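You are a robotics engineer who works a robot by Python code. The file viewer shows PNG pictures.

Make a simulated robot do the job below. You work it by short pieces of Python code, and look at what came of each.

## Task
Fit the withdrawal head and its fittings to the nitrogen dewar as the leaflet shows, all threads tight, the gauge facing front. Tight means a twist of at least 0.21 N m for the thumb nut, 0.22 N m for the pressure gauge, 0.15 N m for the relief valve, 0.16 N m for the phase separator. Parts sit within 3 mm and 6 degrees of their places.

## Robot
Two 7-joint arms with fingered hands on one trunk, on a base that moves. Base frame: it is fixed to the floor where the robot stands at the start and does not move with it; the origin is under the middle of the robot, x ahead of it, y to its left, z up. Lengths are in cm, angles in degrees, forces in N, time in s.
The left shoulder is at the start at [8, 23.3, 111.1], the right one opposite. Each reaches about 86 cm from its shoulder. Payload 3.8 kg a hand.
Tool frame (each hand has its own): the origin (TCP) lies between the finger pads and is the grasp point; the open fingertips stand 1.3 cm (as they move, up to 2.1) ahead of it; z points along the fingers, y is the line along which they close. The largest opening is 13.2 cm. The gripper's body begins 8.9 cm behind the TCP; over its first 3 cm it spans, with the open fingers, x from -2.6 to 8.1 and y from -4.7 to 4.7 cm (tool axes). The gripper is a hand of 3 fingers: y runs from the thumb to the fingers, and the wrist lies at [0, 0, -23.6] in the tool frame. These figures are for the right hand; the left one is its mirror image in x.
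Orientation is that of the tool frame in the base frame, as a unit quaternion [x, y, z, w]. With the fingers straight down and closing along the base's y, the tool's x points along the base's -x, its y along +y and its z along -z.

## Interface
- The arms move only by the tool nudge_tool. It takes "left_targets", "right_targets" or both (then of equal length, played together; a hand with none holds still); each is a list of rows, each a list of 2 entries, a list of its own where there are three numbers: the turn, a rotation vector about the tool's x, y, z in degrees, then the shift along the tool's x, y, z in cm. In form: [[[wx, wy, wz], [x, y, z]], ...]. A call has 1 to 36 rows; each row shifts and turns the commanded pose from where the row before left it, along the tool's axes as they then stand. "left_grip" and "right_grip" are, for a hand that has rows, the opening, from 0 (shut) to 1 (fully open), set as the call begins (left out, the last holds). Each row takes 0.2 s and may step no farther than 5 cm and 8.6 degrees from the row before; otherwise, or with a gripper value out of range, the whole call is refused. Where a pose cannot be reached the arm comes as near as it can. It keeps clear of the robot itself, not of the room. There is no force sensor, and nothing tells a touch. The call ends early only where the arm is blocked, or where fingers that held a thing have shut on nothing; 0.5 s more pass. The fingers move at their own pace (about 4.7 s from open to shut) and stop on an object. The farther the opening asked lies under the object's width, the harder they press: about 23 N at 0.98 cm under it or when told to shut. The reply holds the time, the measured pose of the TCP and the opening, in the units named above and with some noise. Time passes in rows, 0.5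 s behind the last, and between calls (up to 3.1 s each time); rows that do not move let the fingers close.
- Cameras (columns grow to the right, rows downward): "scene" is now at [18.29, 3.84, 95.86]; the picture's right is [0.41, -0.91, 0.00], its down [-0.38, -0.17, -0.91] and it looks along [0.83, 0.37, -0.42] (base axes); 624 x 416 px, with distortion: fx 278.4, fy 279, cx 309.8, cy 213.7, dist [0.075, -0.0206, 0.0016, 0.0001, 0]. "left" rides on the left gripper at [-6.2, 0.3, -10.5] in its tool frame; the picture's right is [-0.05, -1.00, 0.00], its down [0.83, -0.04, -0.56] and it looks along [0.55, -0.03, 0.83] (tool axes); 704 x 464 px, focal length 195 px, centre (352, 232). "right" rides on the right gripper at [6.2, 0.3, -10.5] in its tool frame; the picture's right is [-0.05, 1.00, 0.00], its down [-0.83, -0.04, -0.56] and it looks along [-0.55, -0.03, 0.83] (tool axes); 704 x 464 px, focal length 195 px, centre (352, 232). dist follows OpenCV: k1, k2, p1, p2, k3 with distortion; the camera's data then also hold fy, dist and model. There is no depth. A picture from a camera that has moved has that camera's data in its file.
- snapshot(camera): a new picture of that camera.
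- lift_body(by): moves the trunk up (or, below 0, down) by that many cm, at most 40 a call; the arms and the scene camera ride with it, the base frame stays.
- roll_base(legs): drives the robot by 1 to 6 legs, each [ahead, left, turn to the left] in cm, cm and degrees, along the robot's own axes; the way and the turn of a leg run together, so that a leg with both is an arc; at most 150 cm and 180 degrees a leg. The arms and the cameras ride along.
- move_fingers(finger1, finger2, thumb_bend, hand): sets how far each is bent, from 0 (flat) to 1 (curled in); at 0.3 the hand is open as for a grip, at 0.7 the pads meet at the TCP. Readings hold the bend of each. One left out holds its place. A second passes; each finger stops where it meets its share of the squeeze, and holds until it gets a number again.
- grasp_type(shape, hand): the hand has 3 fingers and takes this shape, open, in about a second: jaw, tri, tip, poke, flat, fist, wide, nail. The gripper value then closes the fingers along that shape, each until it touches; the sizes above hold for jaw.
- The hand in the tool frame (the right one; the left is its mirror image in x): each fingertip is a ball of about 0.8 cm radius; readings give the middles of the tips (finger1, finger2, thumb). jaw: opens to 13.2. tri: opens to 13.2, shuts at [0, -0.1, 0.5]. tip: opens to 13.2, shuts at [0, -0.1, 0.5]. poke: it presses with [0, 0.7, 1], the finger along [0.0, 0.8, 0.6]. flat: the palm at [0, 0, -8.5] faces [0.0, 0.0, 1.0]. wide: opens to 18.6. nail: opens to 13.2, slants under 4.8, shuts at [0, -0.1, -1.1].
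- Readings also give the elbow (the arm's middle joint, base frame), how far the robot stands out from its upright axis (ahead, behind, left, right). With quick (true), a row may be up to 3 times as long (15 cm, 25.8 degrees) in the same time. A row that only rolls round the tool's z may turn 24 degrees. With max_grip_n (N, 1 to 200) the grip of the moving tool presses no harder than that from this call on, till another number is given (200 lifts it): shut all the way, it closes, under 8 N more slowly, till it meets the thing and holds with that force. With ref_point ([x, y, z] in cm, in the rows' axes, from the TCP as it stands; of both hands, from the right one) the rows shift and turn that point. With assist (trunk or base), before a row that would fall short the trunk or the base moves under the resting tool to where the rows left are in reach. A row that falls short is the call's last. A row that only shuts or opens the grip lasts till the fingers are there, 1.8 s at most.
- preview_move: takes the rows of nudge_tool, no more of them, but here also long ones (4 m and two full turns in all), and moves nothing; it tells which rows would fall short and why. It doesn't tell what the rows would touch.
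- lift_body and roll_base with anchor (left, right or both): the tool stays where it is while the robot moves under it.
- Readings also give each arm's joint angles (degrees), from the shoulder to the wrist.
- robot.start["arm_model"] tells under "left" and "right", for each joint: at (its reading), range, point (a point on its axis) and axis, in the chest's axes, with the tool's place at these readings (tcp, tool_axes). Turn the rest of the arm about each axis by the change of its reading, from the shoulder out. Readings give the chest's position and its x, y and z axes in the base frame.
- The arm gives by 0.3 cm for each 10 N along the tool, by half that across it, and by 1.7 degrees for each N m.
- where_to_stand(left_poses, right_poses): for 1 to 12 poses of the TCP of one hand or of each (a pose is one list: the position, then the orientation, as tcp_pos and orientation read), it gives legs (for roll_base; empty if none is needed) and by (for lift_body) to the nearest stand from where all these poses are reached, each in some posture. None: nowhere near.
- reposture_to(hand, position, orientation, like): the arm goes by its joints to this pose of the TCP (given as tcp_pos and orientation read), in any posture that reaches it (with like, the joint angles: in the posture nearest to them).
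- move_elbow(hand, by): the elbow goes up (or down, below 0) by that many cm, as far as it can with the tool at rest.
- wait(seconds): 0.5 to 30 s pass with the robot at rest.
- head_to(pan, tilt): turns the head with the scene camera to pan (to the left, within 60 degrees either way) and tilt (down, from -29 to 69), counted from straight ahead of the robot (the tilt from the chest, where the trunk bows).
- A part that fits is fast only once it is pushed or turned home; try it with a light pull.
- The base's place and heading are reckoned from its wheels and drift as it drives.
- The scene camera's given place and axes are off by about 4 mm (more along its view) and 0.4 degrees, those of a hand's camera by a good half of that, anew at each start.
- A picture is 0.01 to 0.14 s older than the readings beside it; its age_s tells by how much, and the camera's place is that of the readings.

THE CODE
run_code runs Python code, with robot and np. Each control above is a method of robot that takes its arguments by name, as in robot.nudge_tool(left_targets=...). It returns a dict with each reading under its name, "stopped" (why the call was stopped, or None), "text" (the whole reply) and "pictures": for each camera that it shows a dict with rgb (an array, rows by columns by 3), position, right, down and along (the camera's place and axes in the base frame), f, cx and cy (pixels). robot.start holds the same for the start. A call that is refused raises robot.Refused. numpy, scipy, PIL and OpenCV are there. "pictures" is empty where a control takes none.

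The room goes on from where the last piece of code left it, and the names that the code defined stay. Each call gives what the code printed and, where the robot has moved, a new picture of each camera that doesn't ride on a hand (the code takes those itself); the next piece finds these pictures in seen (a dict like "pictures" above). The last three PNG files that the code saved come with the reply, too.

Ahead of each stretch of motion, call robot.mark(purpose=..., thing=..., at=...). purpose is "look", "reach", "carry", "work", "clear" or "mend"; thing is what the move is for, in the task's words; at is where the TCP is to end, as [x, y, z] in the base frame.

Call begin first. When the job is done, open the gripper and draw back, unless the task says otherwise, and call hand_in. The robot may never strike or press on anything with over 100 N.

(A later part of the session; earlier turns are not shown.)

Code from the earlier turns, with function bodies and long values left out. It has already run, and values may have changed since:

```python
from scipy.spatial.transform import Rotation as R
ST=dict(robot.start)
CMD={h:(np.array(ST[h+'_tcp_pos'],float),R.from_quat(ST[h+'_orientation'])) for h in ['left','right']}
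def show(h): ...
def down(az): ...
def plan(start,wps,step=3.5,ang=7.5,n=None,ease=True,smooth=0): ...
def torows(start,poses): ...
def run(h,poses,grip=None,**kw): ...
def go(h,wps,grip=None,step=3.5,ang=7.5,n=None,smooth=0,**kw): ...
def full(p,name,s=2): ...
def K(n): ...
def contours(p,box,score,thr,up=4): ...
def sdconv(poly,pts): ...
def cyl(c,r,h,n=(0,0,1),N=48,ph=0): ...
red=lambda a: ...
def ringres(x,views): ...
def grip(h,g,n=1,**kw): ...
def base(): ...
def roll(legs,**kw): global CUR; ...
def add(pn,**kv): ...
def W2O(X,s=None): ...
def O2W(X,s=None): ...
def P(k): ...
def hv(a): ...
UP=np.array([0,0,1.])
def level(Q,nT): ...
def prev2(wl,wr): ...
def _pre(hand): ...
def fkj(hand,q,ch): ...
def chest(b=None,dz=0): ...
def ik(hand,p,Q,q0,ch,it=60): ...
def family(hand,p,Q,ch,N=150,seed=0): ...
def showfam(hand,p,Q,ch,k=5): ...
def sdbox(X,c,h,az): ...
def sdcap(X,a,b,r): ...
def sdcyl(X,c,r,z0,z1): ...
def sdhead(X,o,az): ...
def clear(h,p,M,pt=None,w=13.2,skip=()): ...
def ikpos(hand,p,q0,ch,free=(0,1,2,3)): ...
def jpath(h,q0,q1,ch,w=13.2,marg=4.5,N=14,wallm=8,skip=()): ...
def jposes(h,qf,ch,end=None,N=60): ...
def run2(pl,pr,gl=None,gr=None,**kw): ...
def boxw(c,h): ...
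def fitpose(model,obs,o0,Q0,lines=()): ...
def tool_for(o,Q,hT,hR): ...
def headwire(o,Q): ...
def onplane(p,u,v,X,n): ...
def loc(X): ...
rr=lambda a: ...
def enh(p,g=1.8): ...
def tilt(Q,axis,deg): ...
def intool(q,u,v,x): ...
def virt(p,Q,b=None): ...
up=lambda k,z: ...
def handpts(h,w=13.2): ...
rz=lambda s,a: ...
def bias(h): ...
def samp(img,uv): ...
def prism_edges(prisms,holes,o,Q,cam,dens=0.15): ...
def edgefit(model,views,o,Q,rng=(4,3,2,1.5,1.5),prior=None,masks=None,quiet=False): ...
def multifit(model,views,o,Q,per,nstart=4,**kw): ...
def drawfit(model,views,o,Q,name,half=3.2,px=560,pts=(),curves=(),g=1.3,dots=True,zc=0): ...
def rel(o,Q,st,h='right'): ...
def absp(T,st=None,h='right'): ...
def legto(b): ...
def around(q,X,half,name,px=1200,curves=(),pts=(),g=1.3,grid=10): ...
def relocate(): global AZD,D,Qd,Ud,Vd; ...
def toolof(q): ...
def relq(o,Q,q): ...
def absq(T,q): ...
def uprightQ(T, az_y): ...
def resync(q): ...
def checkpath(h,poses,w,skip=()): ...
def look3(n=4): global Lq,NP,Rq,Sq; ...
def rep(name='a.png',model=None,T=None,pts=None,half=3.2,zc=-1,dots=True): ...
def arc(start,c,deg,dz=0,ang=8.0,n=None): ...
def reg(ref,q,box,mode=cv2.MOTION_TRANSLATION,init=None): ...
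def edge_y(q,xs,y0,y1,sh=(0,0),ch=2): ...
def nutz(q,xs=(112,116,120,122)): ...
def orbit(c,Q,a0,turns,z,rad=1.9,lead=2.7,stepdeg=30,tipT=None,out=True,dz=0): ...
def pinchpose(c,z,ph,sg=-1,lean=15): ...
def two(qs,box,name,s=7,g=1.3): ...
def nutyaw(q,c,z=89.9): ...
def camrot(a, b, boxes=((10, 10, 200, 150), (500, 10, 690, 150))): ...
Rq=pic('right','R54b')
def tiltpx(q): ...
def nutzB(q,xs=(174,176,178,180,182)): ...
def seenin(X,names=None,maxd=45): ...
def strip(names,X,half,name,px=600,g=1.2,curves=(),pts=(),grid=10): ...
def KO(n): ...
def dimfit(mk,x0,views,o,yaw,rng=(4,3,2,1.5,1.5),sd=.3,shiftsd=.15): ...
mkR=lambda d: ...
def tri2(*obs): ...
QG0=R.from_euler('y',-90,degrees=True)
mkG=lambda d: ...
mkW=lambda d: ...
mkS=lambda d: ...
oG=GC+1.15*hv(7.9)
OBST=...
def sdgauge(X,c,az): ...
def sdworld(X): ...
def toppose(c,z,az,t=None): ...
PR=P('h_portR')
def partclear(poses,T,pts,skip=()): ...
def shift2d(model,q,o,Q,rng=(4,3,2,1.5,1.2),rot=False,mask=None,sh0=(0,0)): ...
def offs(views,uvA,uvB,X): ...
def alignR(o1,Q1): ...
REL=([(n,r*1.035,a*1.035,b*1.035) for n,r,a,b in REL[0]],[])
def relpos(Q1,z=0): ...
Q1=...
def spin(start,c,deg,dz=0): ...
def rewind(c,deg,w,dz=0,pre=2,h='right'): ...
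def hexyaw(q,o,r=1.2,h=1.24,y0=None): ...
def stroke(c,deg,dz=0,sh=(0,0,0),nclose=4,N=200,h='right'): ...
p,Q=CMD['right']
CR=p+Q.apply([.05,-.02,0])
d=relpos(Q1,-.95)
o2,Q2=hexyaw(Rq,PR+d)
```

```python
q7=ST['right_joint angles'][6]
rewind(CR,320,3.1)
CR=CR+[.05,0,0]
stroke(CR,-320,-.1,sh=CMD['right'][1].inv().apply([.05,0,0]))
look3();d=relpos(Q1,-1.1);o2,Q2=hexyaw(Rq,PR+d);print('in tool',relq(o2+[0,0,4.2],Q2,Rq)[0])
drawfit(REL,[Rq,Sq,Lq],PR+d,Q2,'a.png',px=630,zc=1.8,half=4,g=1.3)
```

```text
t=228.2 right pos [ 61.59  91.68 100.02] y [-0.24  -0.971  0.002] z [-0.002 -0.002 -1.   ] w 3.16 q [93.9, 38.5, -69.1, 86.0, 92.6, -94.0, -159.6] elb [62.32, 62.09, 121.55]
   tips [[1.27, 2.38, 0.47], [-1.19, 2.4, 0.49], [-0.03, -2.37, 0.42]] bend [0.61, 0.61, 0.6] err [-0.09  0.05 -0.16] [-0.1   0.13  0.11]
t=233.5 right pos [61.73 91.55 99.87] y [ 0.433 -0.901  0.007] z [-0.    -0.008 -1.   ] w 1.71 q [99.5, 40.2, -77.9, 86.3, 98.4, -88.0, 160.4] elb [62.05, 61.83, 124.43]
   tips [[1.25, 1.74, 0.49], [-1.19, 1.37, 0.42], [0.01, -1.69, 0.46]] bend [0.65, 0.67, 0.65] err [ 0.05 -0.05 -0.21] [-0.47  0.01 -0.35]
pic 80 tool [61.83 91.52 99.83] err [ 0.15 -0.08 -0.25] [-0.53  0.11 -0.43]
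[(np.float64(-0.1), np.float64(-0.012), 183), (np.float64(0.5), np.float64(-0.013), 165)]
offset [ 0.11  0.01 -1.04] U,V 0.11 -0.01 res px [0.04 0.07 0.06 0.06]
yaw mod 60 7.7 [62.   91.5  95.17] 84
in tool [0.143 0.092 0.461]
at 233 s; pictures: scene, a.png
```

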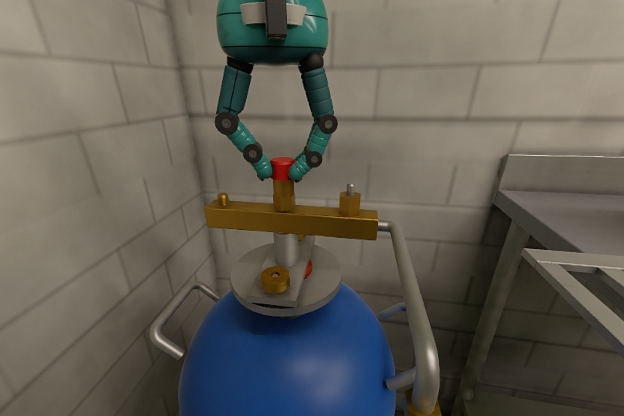

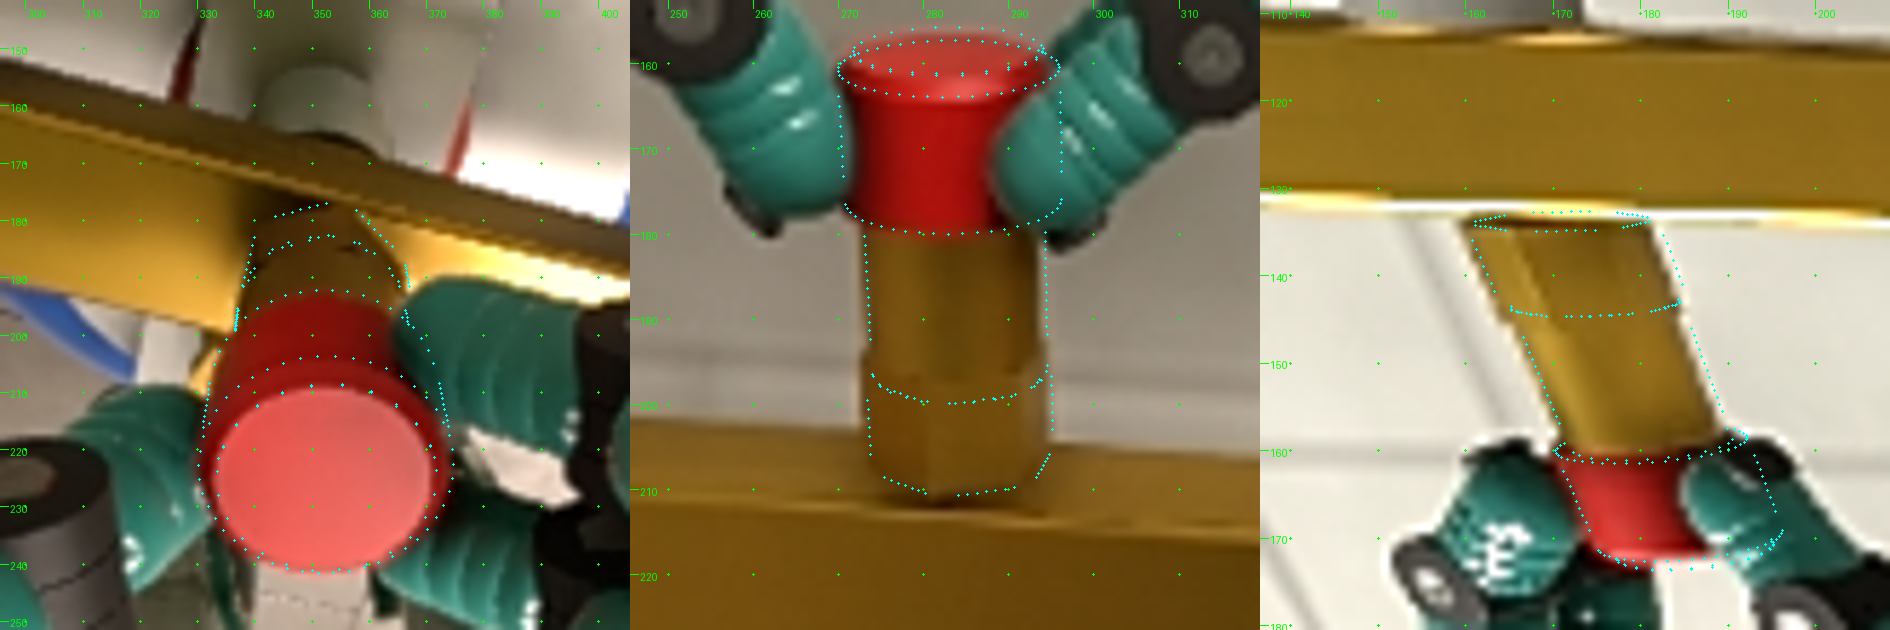

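```python
rewind(CR,320,3.1)
stroke(CR,-320,-.085,sh=CMD['right'][1].inv().apply([.02,0,0]))
look3();d=relpos(Q1,-1.15);o2,Q2=hexyaw(Rq,PR+d);print('in tool',relq(o2+[0,0,4.2],Q2,Rq)[0])
drawfit(REL,[Rq,Sq,Lq],PR+d,Q2,'a.png',px=630,zc=1.8,half=4,g=1.3,dots=False)
```

```text
t=238.2 right pos [61.95 91.69 99.92] y [-0.242 -0.97   0.002] z [ 0.002 -0.002 -1.   ] w 3.04 q [93.9, 38.6, -69.4, 86.1, 92.5, -93.7, -159.6] elb [62.47, 61.75, 121.6]
   tips [[1.21, 2.4, 0.61], [-1.16, 2.36, 0.48], [-0.03, -2.45, 0.4]] bend [0.6, 0.6, 0.6] err [ 0.22  0.06 -0.16] [-0.13 -0.1  -0.02]
t=243.6 right pos [61.88 91.74 99.77] y [ 0.436 -0.9    0.004] z [ 0.003 -0.003 -1.   ] w 1.67 q [98.9, 40.1, -77.3, 86.4, 97.5, -88.1, 160.3] elb [61.81, 61.79, 123.94]
   tips [[1.21, 1.49, 0.56], [-1.21, 1.51, 0.55], [-0.01, -1.64, 0.44]] bend [0.65, 0.66, 0.65] err [ 0.19  0.12 -0.23] [-0.2  -0.16 -0.12]
pic 81 tool [61.95 91.66 99.65] err [ 0.26  0.04 -0.35] [-0.3  -0.33 -0.15]
[(np.float64(-0.3), np.float64(-0.01), 188), (np.float64(0.7), np.float64(-0.002), 166)]
offset [ 0.12  0.   -1.18] U,V 0.12 -0.02 res px [0.14 0.23 0.17 0.2 ]
yaw mod 60 8.8 [62.06 91.7  95.  ] 64
in tool [0.116 0.005 0.449]
at 244 s; pictures: scene, a.png
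```

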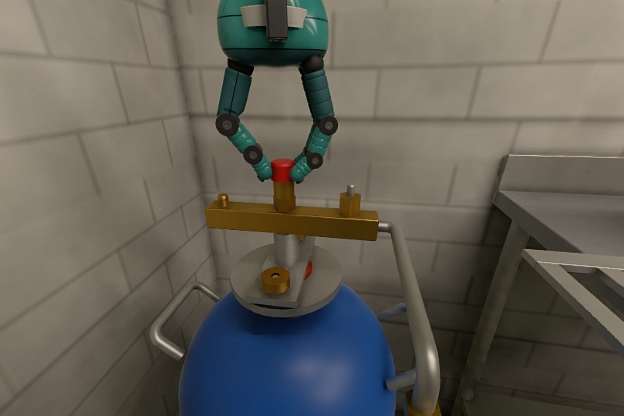

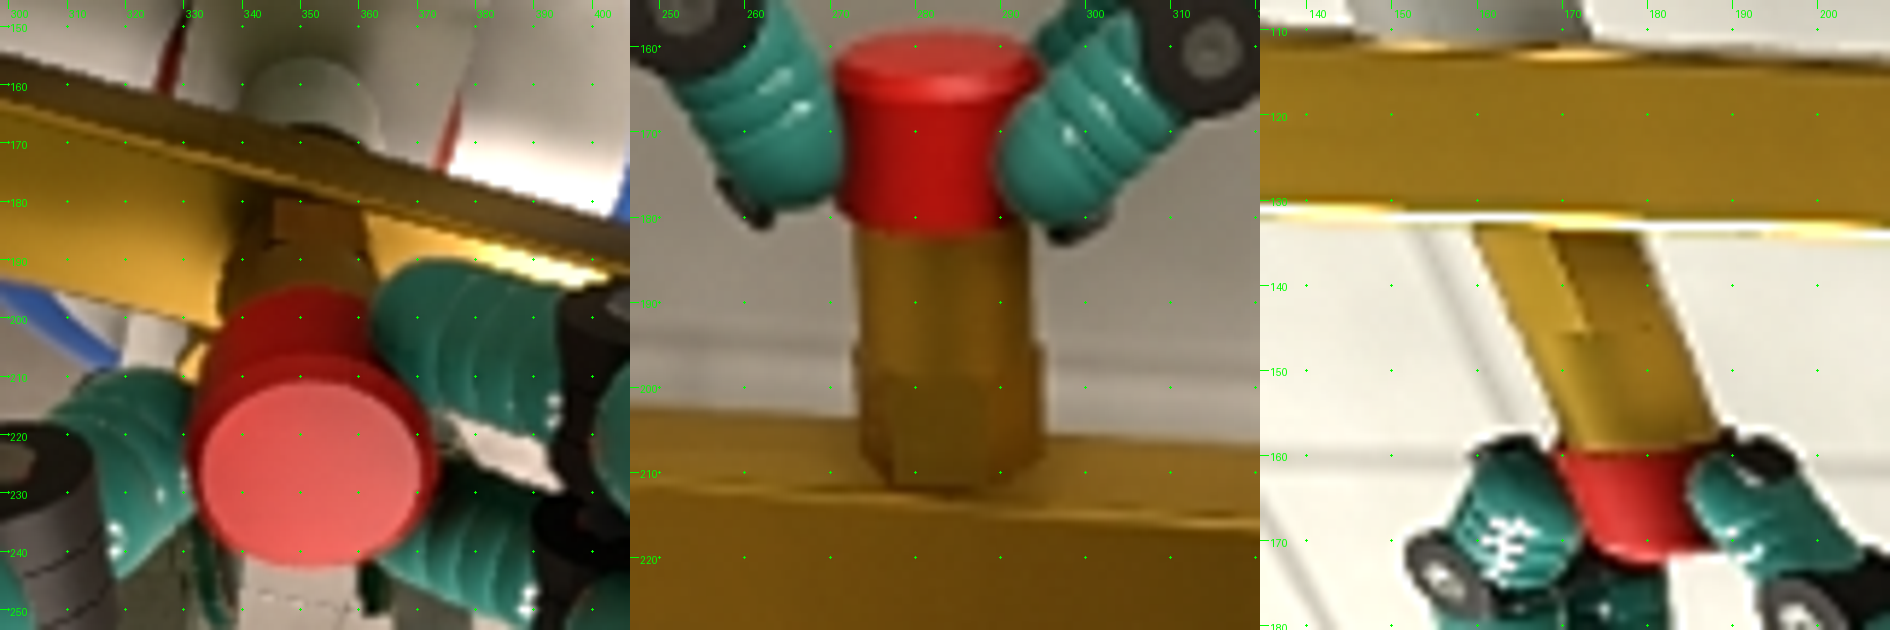

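```python
rewind(CR,170,3.1)
look3()
stroke(CR,-80,-.02)
look3();d=relpos(Q1,-1.2)
drawfit(REL,[Rq,Sq,Lq],PR+d,Q2,'a.png',px=630,zc=1.8,half=4,g=1.3,dots=False)
two([K('S81'),K('S82'),Sq],(266,185,302,220),'b.png',s=16,g=1.8)
```

```text
t=247.8 right pos [61.9  91.61 99.76] y [-0.273  0.962 -0.002] z [ 0.    -0.002 -1.   ] w 3.07 q [94.9, 39.2, -71.5, 86.2, 93.8, -92.1, -9.7] elb [61.99, 61.85, 122.17]
   tips [[1.19, 2.37, 0.6], [-1.23, 2.22, 0.53], [0.0, -2.41, 0.43]] bend [0.6, 0.61, 0.61] err [ 0.13  0.14 -0.24] [-0.11 -0.02 -0.13]
pic 82 tool [61.78 91.58 99.69] err [ 0.01  0.11 -0.31] [-0.1  -0.01 -0.14]
t=250.9 right pos [61.86 91.67 99.68] y [0.901 0.434 0.007] z [ 0.007  0.003 -1.   ] w 1.78 q [96.6, 40.0, -74.2, 86.9, 95.2, -89.9, 70.7] elb [62.2, 61.57, 123.03]
   tips [[1.24, 1.38, 0.45], [-1.1, 1.52, 0.51], [0.04, -1.79, 0.46]] bend [0.67, 0.66, 0.64] err [ 0.19  0.17 -0.3 ] [ 0.17 -0.38 -0.27]
pic 83 tool [62.07 91.68 99.8 ] err [ 0.4   0.18 -0.18] [ 0.11 -0.31 -0.2 ]
[(np.float64(0.8), np.float64(-0.007), 96), (np.float64(0.1), np.float64(-0.015), 168)]
offset [ 0.05  0.02 -1.15] U,V 0.05 0.01 res px [0.21 0.35 0.26 0.3 ]
at 251 s; pictures: scene, a.png, b.png
```

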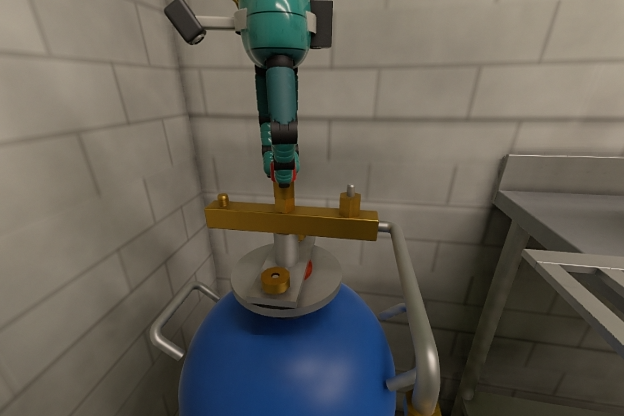

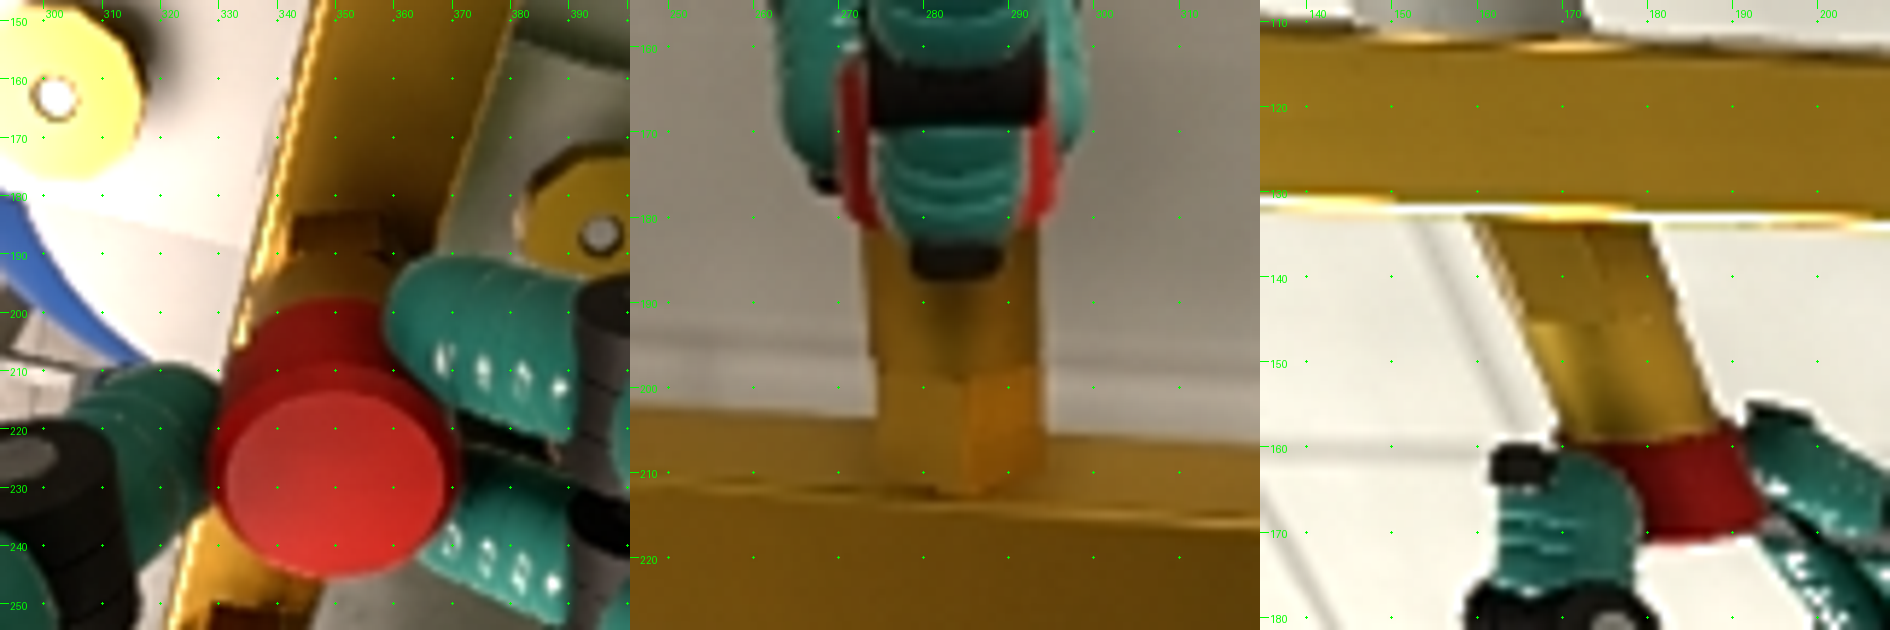

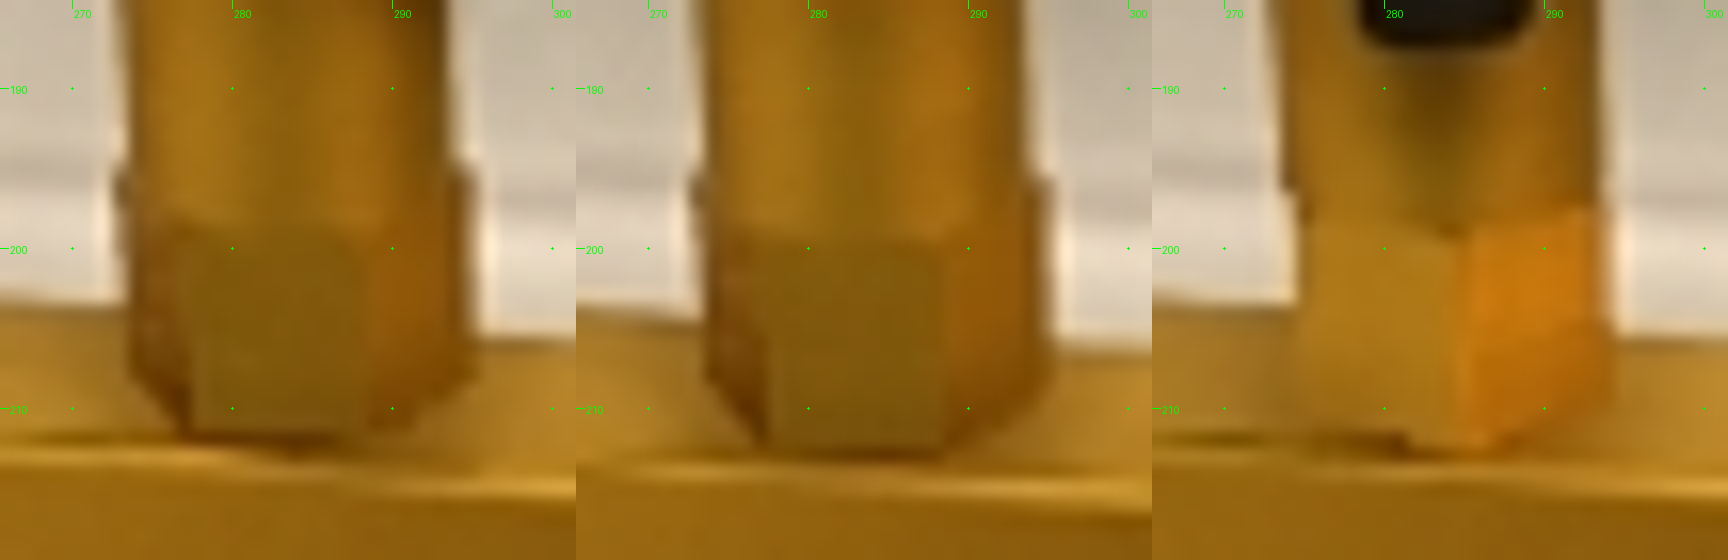

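```python
run('right',spin(CMD['right'],CR,-90,-.02));show('right')
look3();d=relpos(Q1,-1.2)
drawfit(REL,[Rq,Sq,Lq],PR+d,Q2,'a.png',px=630,zc=1.8,half=4,g=1.3,dots=False)
two([K('S83'),Sq],(266,185,302,220),'b.png',s=16,g=1.8)
```

```text
t=252.3 right pos [62.07 91.58 99.59] y [ 0.439 -0.899  0.004] z [ 0.003 -0.003 -1.   ] w 1.78 q [98.5, 40.1, -77.0, 86.3, 97.2, -88.2, 159.9] elb [62.05, 62.08, 124.01]
   tips [[1.24, 1.38, 0.45], [-1.1, 1.52, 0.51], [-0.06, -1.79, 0.35]] bend [0.67, 0.66, 0.64] err [ 0.38 -0.04 -0.37] [-0.2  -0.16  0.02]
pic 84 tool [62.08 91.61 99.56] err [ 0.39 -0.01 -0.4 ] [-0.22 -0.27  0.17]
[(np.float64(-0.2), np.float64(-0.011), 183), (np.float64(0.4), np.float64(-0.015), 156)]
offset [ 0.08 -0.   -1.22] U,V 0.07 -0.02 res px [0.1  0.16 0.12 0.14]
at 252 s; pictures: scene, a.png, b.png
```

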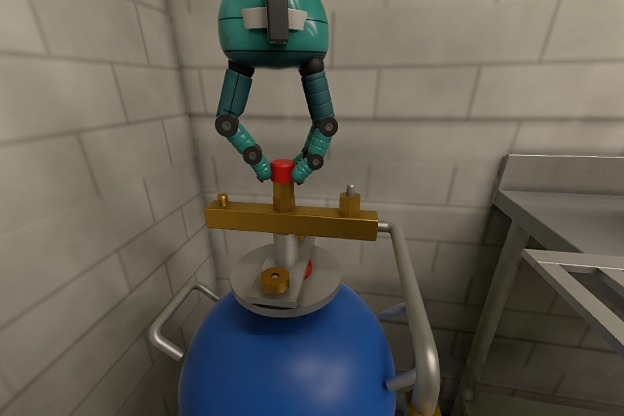

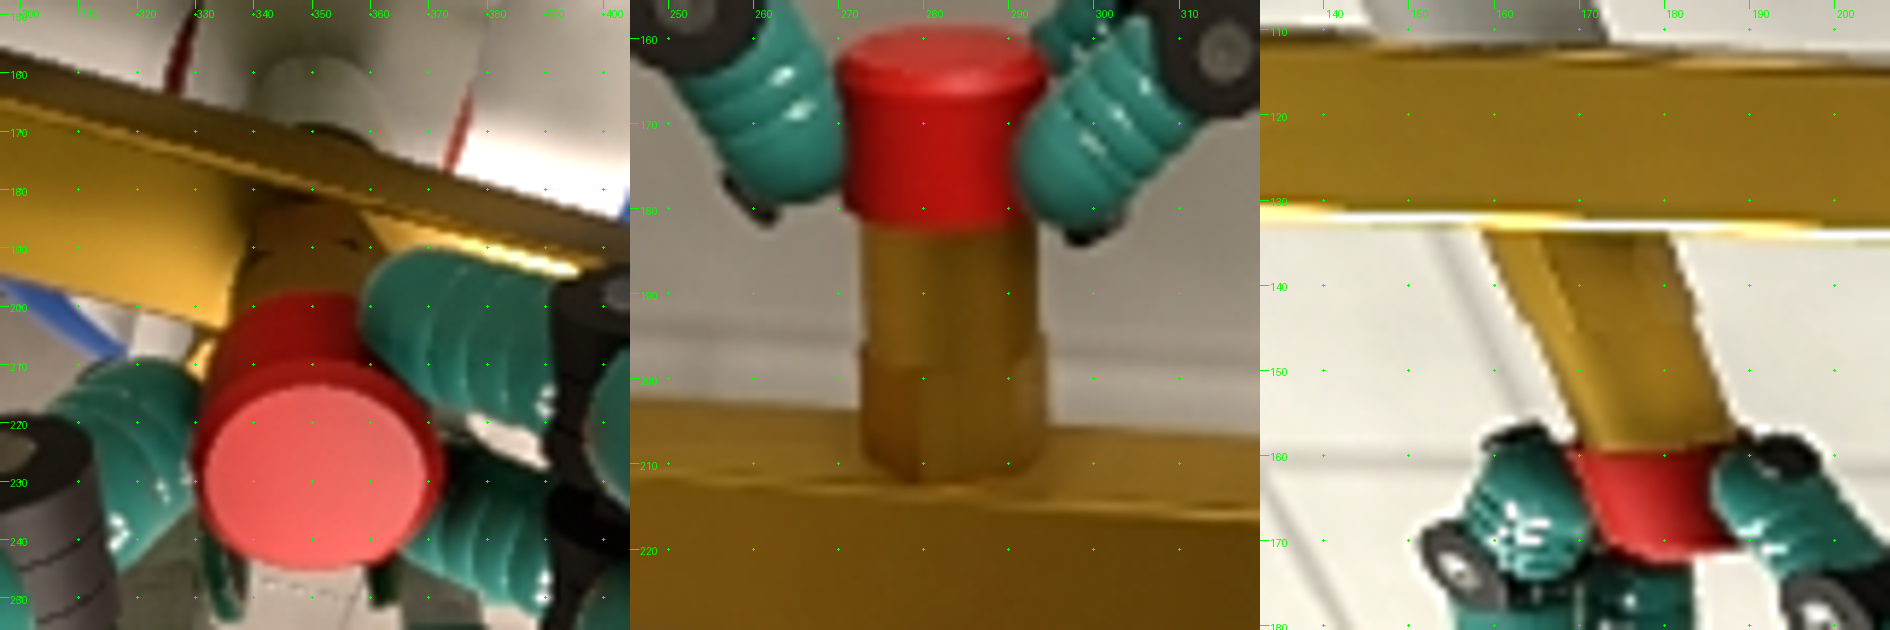

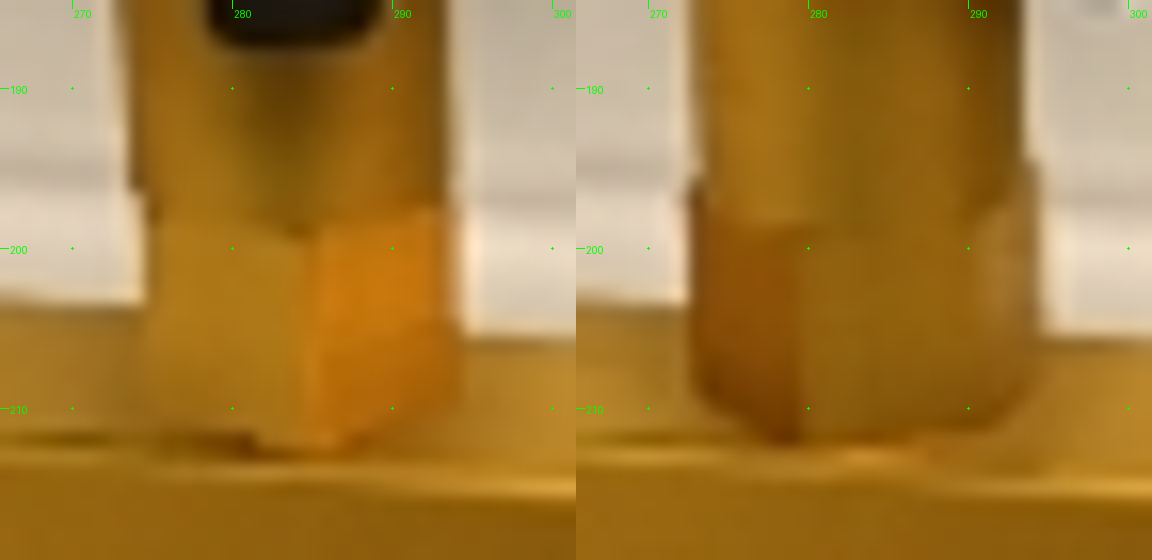

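```python
def release(w,h='right'):
    qa=np.array(ST[h+'_joint angles']);Ra=Rq;grip(h,w/13.2,1);print('dq',(np.array(ST[h+'_joint angles'])-qa).round(1));look3();print('cam rot',camrot(Ra,Rq))
release(3.1)
two([K('S84'),Sq],(266,185,302,220),'b.png',s=16,g=1.8)
```

```text
t=253.6 right pos [61.68 91.66 99.65] y [ 0.436 -0.9    0.   ] z [ 0.002  0.    -1.   ] w 3.06 q [98.5, 40.2, -76.8, 86.6, 97.4, -88.1, 160.3] elb [62.05, 62.08, 124.01]
   tips [[1.21, 2.47, 0.53], [-1.17, 2.36, 0.5], [-0.05, -2.53, 0.52]] bend [0.6, 0.61, 0.61] err [-0.01  0.04 -0.31] [ 0.03 -0.11 -0.12]
dq [0.  0.1 0.2 0.3 0.2 0.1 0.4]
pic 85 tool [61.79 91.61 99.72] err [ 0.1  -0.   -0.24] [ 0.09 -0.02 -0.  ]
cam rot [ 0.28  0.41 -0.27]
at 254 s; pictures: scene, b.png
```

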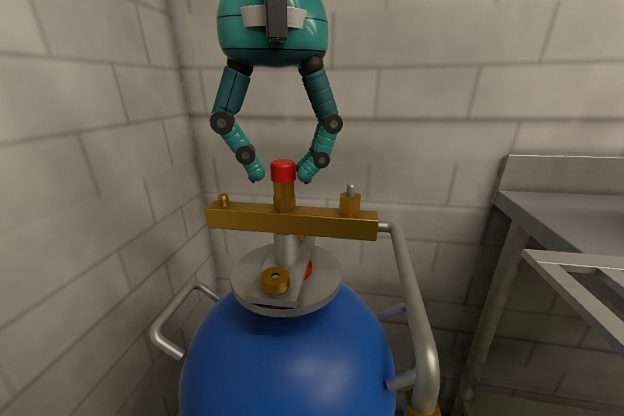

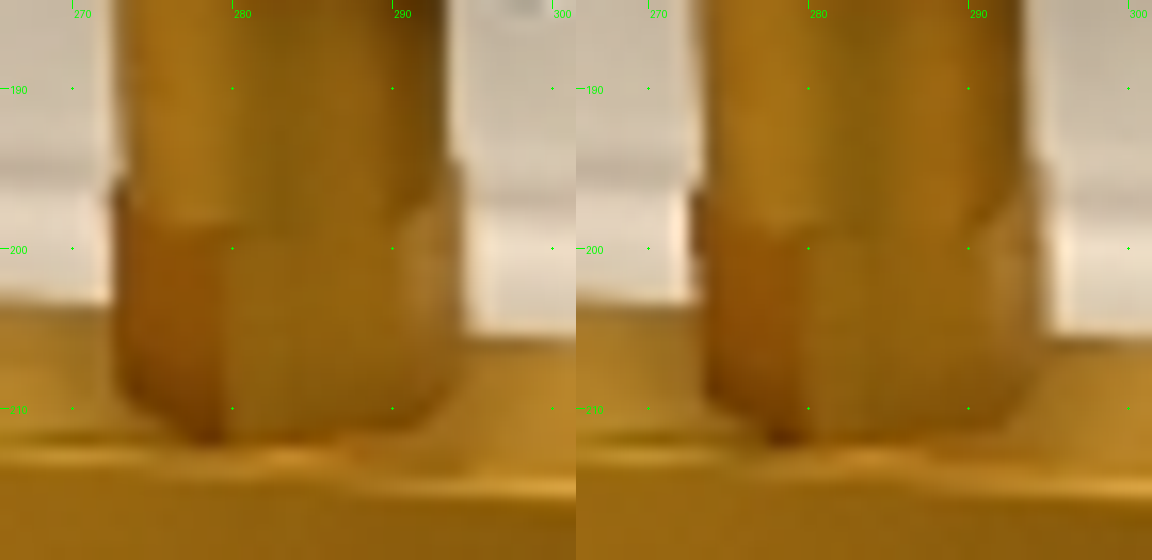

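```python
CR=CR+[.08,0,0]
p,Q=CMD['right'];a=spin((p+[.08,0,0],Q),CR,170);run('right',a);show('right');look3()
stroke(CR,-45,-.01,nclose=5)
look3();d=relpos(Q1,-1.2)
drawfit(REL,[Rq,Sq,Lq],PR+d,Q2,'a.png',px=630,zc=1.8,half=4,g=1.3,dots=False)
two([K('S86'),Sq],(266,185,302,220),'b.png',s=16,g=1.8)
```

```text
t=255.9 right pos [61.88 91.6  99.77] y [-0.279  0.96   0.002] z [-0.     0.002 -1.   ] w 3.07 q [94.8, 39.5, -71.2, 86.5, 93.7, -92.0, -9.8] elb [62.01, 61.63, 122.26]
   tips [[1.21, 2.47, 0.53], [-1.17, 2.36, 0.5], [-0.05, -2.53, 0.52]] bend [0.6, 0.61, 0.61] err [ 0.03  0.13 -0.19] [0.11 0.02 0.21]
pic 86 tool [61.96 91.63 99.63] err [ 0.11  0.16 -0.32] [0.09 0.06 0.09]
t=259.1 right pos [61.57 91.67 99.72] y [0.479 0.878 0.001] z [ 0.004 -0.001 -1.   ] w 1.81 q [95.8, 39.5, -72.6, 87.0, 94.5, -91.2, 35.6] elb [62.2, 61.91, 122.43]
   tips [[1.21, 1.03, 0.39], [-1.11, 1.64, 0.52], [0.12, -1.77, 0.33]] bend [0.7, 0.64, 0.64] err [-0.22  0.2  -0.23] [-0.06 -0.22  0.4 ]
pic 87 tool [61.53 91.7  99.72] err [-0.26  0.23 -0.23] [-0.   -0.24  0.39]
[(np.float64(-0.4), np.float64(-0.007), 135), (np.float64(-1.0), np.float64(-0.01), 163)]
offset [ 0.05 -0.04 -1.21] U,V 0.04 -0.05 res px [0.14 0.23 0.17 0.2 ]
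at 259 s; pictures: scene, a.png, b.png
```

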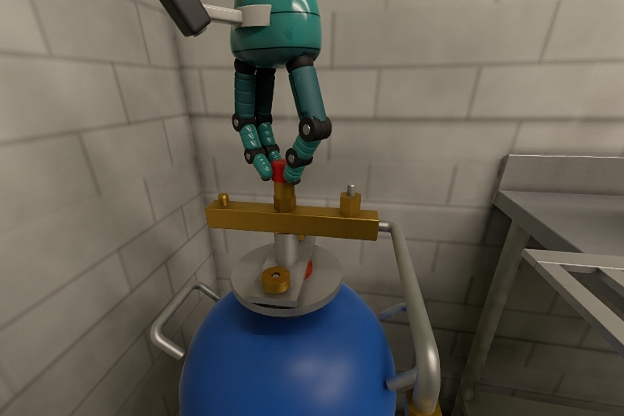

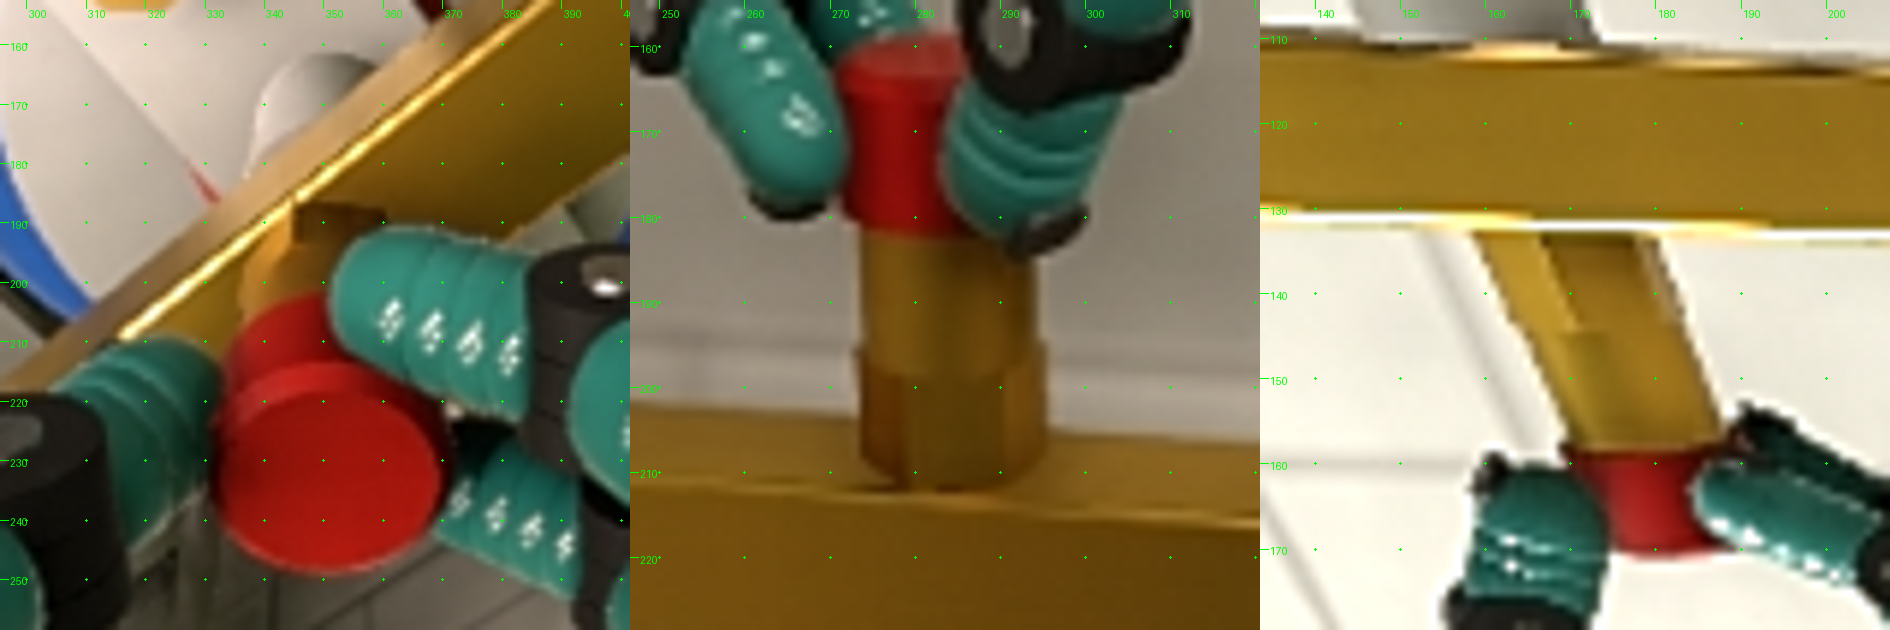

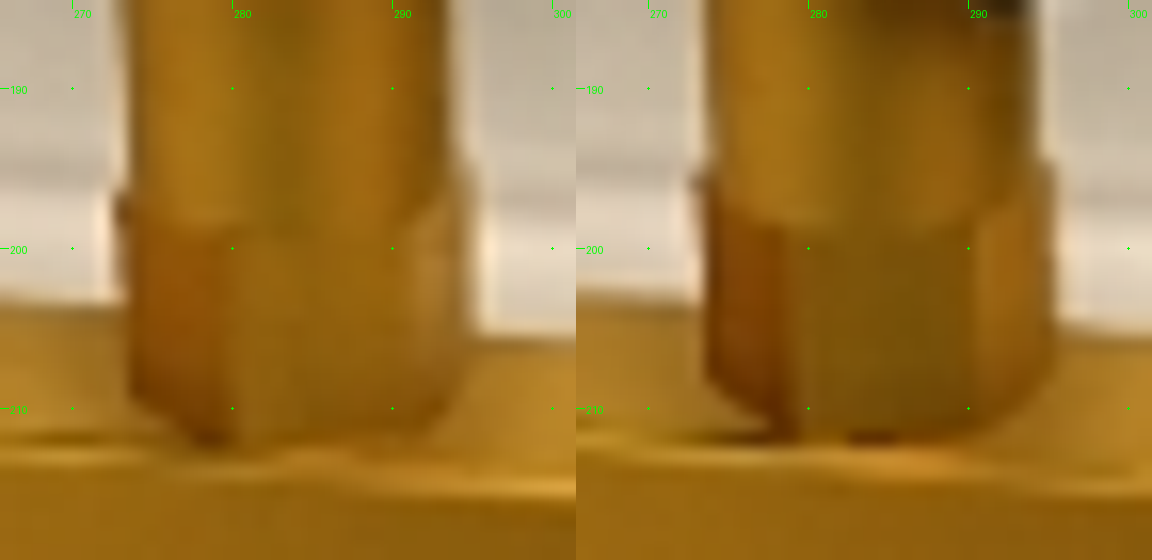

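```python
robot.mark(purpose='clear',thing='relief valve',at=[float(v) for v in CMD['right'][0]+[0,0,4]])
release(4.2)
OBST['relief']=lambda X:sdcyl(X,PR,1.33,95,100.35);OBST.pop('t_relief',None)
gT=np.array([0,-.04,.47])
p0,Q0=CMD['right'];az0=61
for az in (187.9,7.9):
    pg,Qg=toppose(oG,oG[2]+.3,az,gT);print(az,clear('right',pg,Qg.as_matrix(),None,4.2,('t_gauge',)))
    f=lambda t:down(az0+(az-az0)*t)
    wps=[(p0+[0,0,3.5],Q0),(np.array([62.5,85,104]),f(.15)),(np.array([64,58,103]),f(.65)),(pg+[0,2,8],f(.97)),(pg+[0,0,5],Qg)]
    poses=plan(CMD['right'],wps,step=4.5,smooth=2);checkpath('right',poses,4.2)
    print(robot.preview_move(right_targets=torows(CMD['right'],poses+[[pg,Qg]]))['text'])
    if az>100: showfam('right',pg,Qg,chest(),6)
```

```text
t=260.5 right pos [61.79 91.54 99.76] y [ 0.486  0.874 -0.001] z [ 0.003 -0.003 -1.   ] w 4.22 q [95.8, 39.7, -72.5, 86.8, 94.5, -91.3, 35.6] elb [62.23, 61.99, 122.46]
   tips [[1.19, 2.99, 0.47], [-1.19, 2.92, 0.44], [-0.07, -3.04, 0.43]] bend [0.57, 0.57, 0.57] err [ 0.    0.07 -0.19] [-0.17 -0.19 -0.07]
dq [ 0.   0.2  0.1 -0.2  0.  -0.1  0. ]
pic 88 tool [61.88 91.55 99.81] err [ 0.1   0.08 -0.13] [ 0.06 -0.12 -0.03]
cam rot [-0.19 -0.36 -0.59]
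187.9 (np.float64(4.1), 'leaflet')
min clearance (np.float64(0.6), 'relief') [np.float64(0.6), np.float64(1.5), np.float64(2.1), np.float64(3.4), np.float64(4.4), np.float64(4.8), np.float64(6.5), np.float64(9.0), np.float64(10.8), np.float64(13.1), np.float64(13.1), np.float64(12.8), np.float64(12.4), np.float64(11.6), np.float64(8.8), np.float64(6.6), np.float64(5.5), np.float64(3.9), np.float64(2.4)]
every row is in reach
right fingertips at the last pose, as now bent (base frame): [[63.2, 32.9, 91.2], [63.0, 35.3, 91.2], [69.0, 34.9, 91.4]]
    1 [ 76.  18.  99. 112. 106. 106. -91.] elb [ 68.  54. 108.] m 9.0
    1 [ 90.  22. 111. 111.  97.  90. -95.] elb [ 70.  55. 116.] m 25.0
    1 [ 112.  127. -127.  111.  -85.   69.   22.] elb [ 43.  17. 126.] m 20.0
    1 [ 63. 123. -88. 112. -73.  56.  20.] elb [ 45.  19. 131.] m 24.0
    1 [125.  46. 135. 110.  65.  44. -87.] elb [ 66.  47. 136.] m 12.0
    1 [157.  76. 144. 108. -21.  26. -17.] elb [ 56.  31. 141.] m 3.0
    -1 [ -13.   63.   37.  109.   70. -112. -160.] elb [ 43.  18. 105.] m 3.0
    -1 [ 84.  20. 106. 112. -80. -96.  86.] elb [ 69.  55. 113.] m 19.0
    -1 [ -63.   94.   50.  107.   97.  -70. -156.] elb [ 43.  16. 125.] m 3.0
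    -1 [  74.  123.  -98.  112.  104.  -59. -159.] elb [ 45.  19. 130.] m 13.0
    -1 [  34.  124.  -65.  111.  115.  -50. -163.] elb [ 47.  21. 134.] m 9.0
    -1 [ 145.   66.  143.  109. -164.  -25.  130.] elb [ 60.  36. 141.] m 0.0
7.9 (np.float64(4.6), 'leaflet')
min clearance (np.float64(0.3), 'relief') [np.float64(0.3), np.float64(1.5), np.float64(3.8), np.float64(4.5), np.float64(6.7), np.float64(10.0), np.float64(13.1), np.float64(13.0), np.float64(12.6), np.float64(12.1), np.float64(11.1), np.float64(7.6), np.float64(5.9), np.float64(4.0), np.float64(2.4)]
every row is in reach
right fingertips at the last pose, as now bent (base frame): [[68.9, 36.1, 91.2], [69.1, 33.7, 91.2], [63.1, 34.1, 91.3]]
at 260 s; pictures: scene
```

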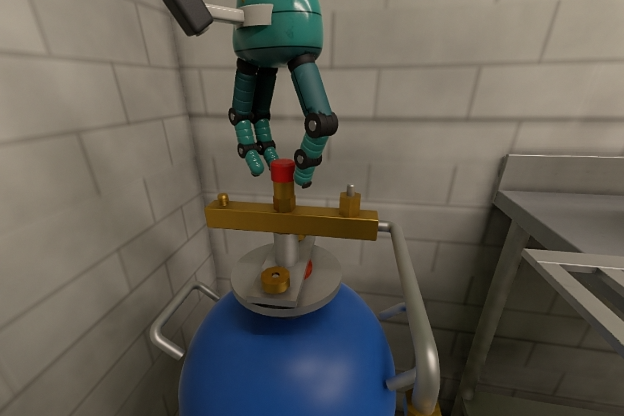

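```python
az=187.9;pg,Qg=toppose(oG,oG[2]+.1,az,gT);f=lambda t:down(az0+(az-az0)*t)
wps=[(p0+[0,0,3.8],Q0),(np.array([62.5,85,104]),f(.15)),(np.array([64,58,103]),f(.65)),(pg+[0,2,8],f(.97)),(pg+[0,0,5.5],Qg)]
poses=[[p0+[0,0,1.5],Q0]]+plan((p0+[0,0,1.5],Q0),wps,step=4.5,ang=8.2,smooth=2);checkpath('right',poses,4.2)
robot.mark(purpose='reach',thing='pressure gauge',at=[float(v) for v in pg])
run('right',poses,max_grip_n=14);show('right');look3();full(Rq,'a.png')
DIAL=([(36,2.62,-1.15,1.15)],[]);QG=R.from_euler('z',7.9,degrees=True)*QG0
o,Qn,_=edgefit(DIAL,[Rq],oG,QG,prior=np.array([1,1,.1,.2,.2,3]),rng=(6,4,3,2,1.5))
drawfit(DIAL,[Rq],o,Qn,'b.png',px=900,half=4.5,g=1.6);print(Qn.apply(UP),relq(o,Qn,Rq)[0])
```

```text
min clearance (np.float64(0.9), 'relief') [np.float64(0.9), np.float64(1.4), np.float64(2.0), np.float64(2.4), np.float64(4.3), np.float64(4.4), np.float64(5.5), np.float64(7.7), np.float64(10.0), np.float64(12.1), np.float64(13.1), np.float64(12.9), np.float64(12.5), np.float64(12.0), np.float64(9.3), np.float64(6.8), np.float64(5.5), np.float64(4.0), np.float64(2.6)]
t=264.6 right pos [65.78 34.51 97.31] y [-0.991 -0.134 -0.001] z [ 0.002 -0.001 -1.   ] w 4.16 q [65.2, 127.6, -83.0, 112.6, 110.1, -64.6, -161.7] elb [39.91, 24.81, 132.76]
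   tips [[1.2, 2.87, 0.46], [-1.19, 2.92, 0.44], [-0.07, -3.04, 0.43]] bend [0.57, 0.57, 0.57] err [-0.18  0.03  0.12] [-0.08 -0.09 -0.2 ]
pic 89 tool [65.67 34.5  97.23] err [-0.29  0.02  0.04] [-0.16 -0.13  0.04]
fit [66.06 34.76 90.61] axis tilt deg [-56.6  -8.7] yaw -169.0 inl 83 / 98 shift [] sd [0.01 0.02 0.05 0.2  0.2  0.24]
[-0.988 -0.152 -0.001] [-0.219 -0.402  6.622]
at 265 s; pictures: scene, a.png, b.png
```

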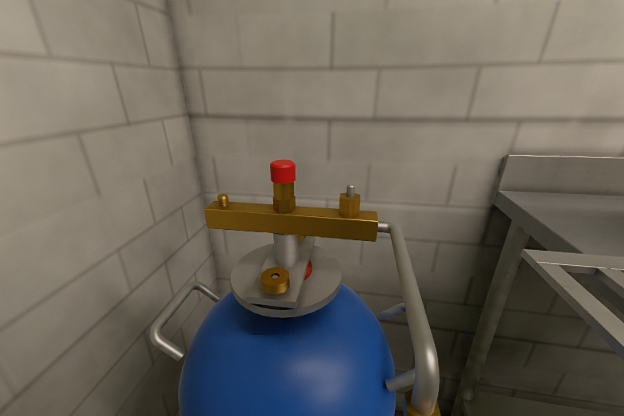

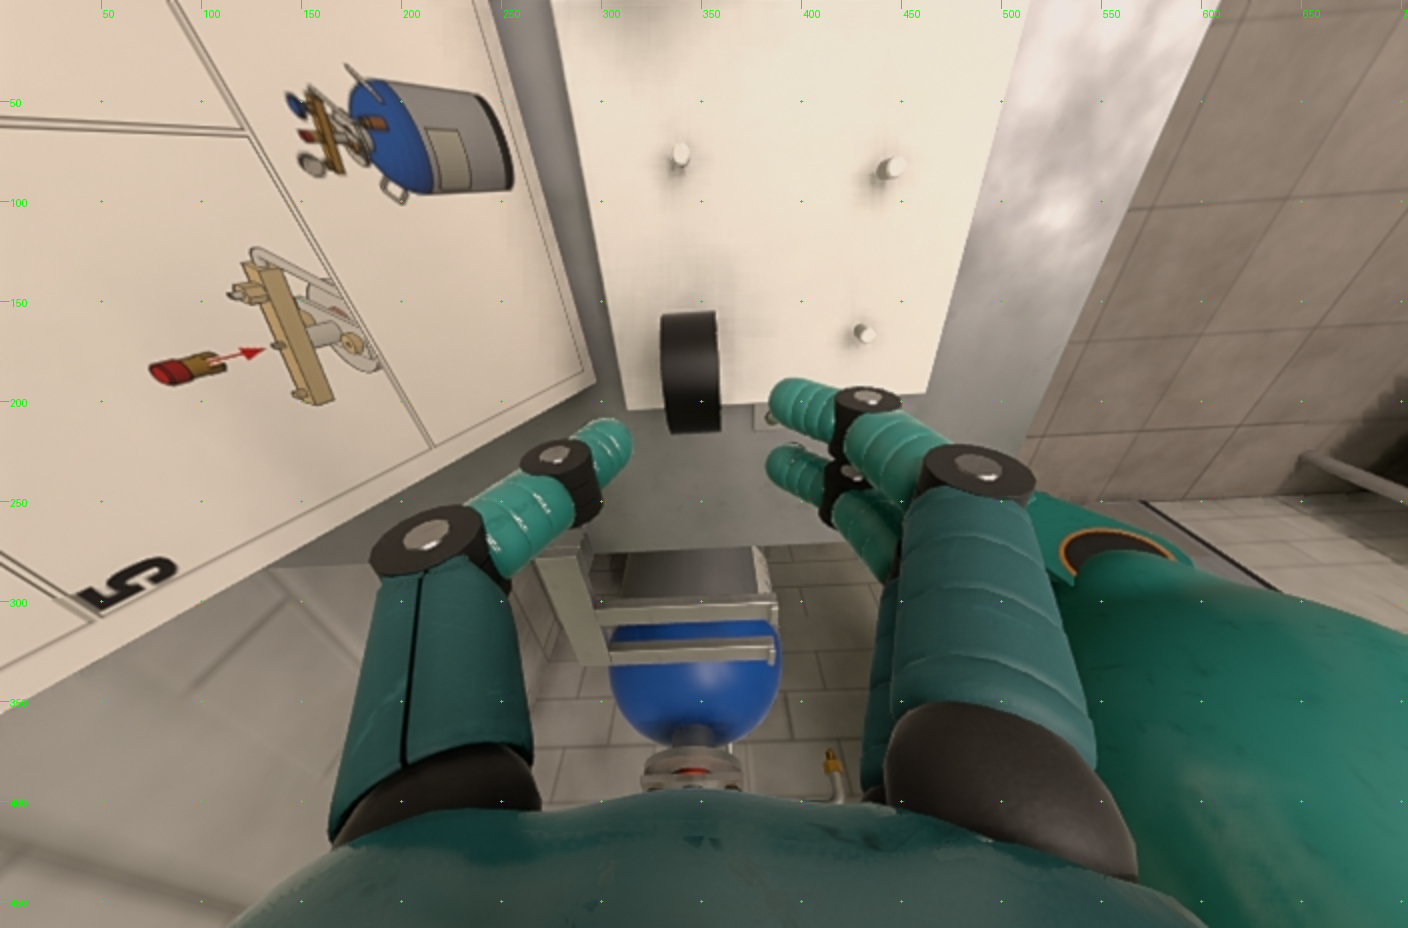

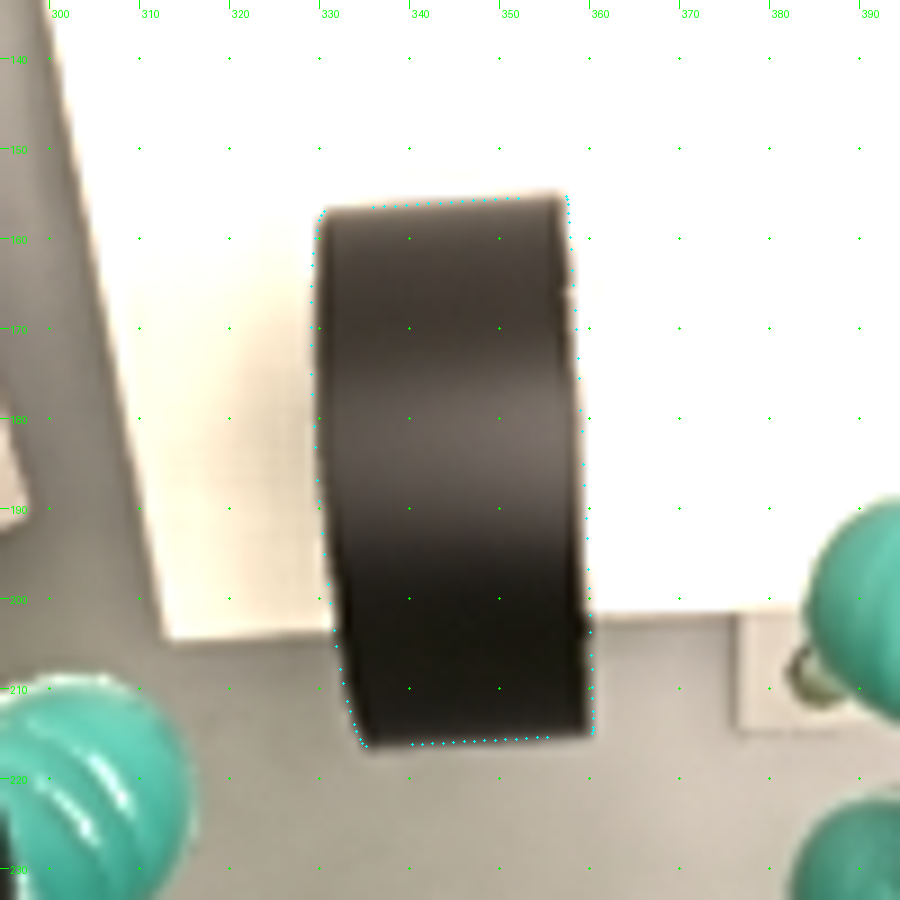

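```python
DIAL=([(36,2.55,-1.1,1.1)],[])
pg,Qg=toppose(oG+[.15,.03,0],oG[2]+.1,az,gT)
go('right',[(pg,Qg)],step=2.2);look3()
oG2,QG2,M_=dimfit(mkG,[2.55,1.1],[Rq,K('R89'),K('R52'),K('R51')],oG,7.9,Q0=QG0,zsd=.1,rng=(5,4,3,2,1.5,1.5),shiftsd=.03)
o,Qn,_=edgefit(DIAL,[Rq],oG,QG,prior=np.array([1,1,.1,.2,.2,3]),rng=(6,4,3,2,1.5))
drawfit(DIAL,[Rq,K('R52')],o,Qn,'b.png',px=900,half=4.5,g=1.6);print(Qn.apply(UP),relq(o,Qn,Rq)[0])
```

```text
t=265.8 right pos [66.07 34.56 91.62] y [-0.991 -0.131 -0.002] z [ 0.003 -0.005 -1.   ] w 4.16 q [61.4, 122.3, -87.8, 111.8, 106.3, -55.4, -159.4] elb [42.96, 25.43, 131.29]
   tips [[1.2, 2.87, 0.46], [-1.19, 2.92, 0.44], [-0.07, -3.04, 0.43]] bend [0.57, 0.57, 0.57] err [-0.04  0.05 -0.07] [-0.31 -0.18 -0.36]
pic 90 tool [66.01 34.49 91.56] err [-0.1  -0.03 -0.12] [-0.21 -0.02 -0.15]
o [66.07 34.38 91.1 ] yaw 8.6 dims [2.56 1.09] shifts [-0.5  1.2  0.   2.2  0.  -0.3  1.1  0.6] inl 299 332
fit [66.1  34.43 91.17] axis tilt deg [-56.7  -8.5] yaw -175.7 inl 94 / 96 shift [] sd [0.01 0.01 0.02 0.2  0.23 0.19]
[-0.989 -0.149 -0.002] [ 0.063 -0.079  0.395]
at 266 s; pictures: scene, b.png
```

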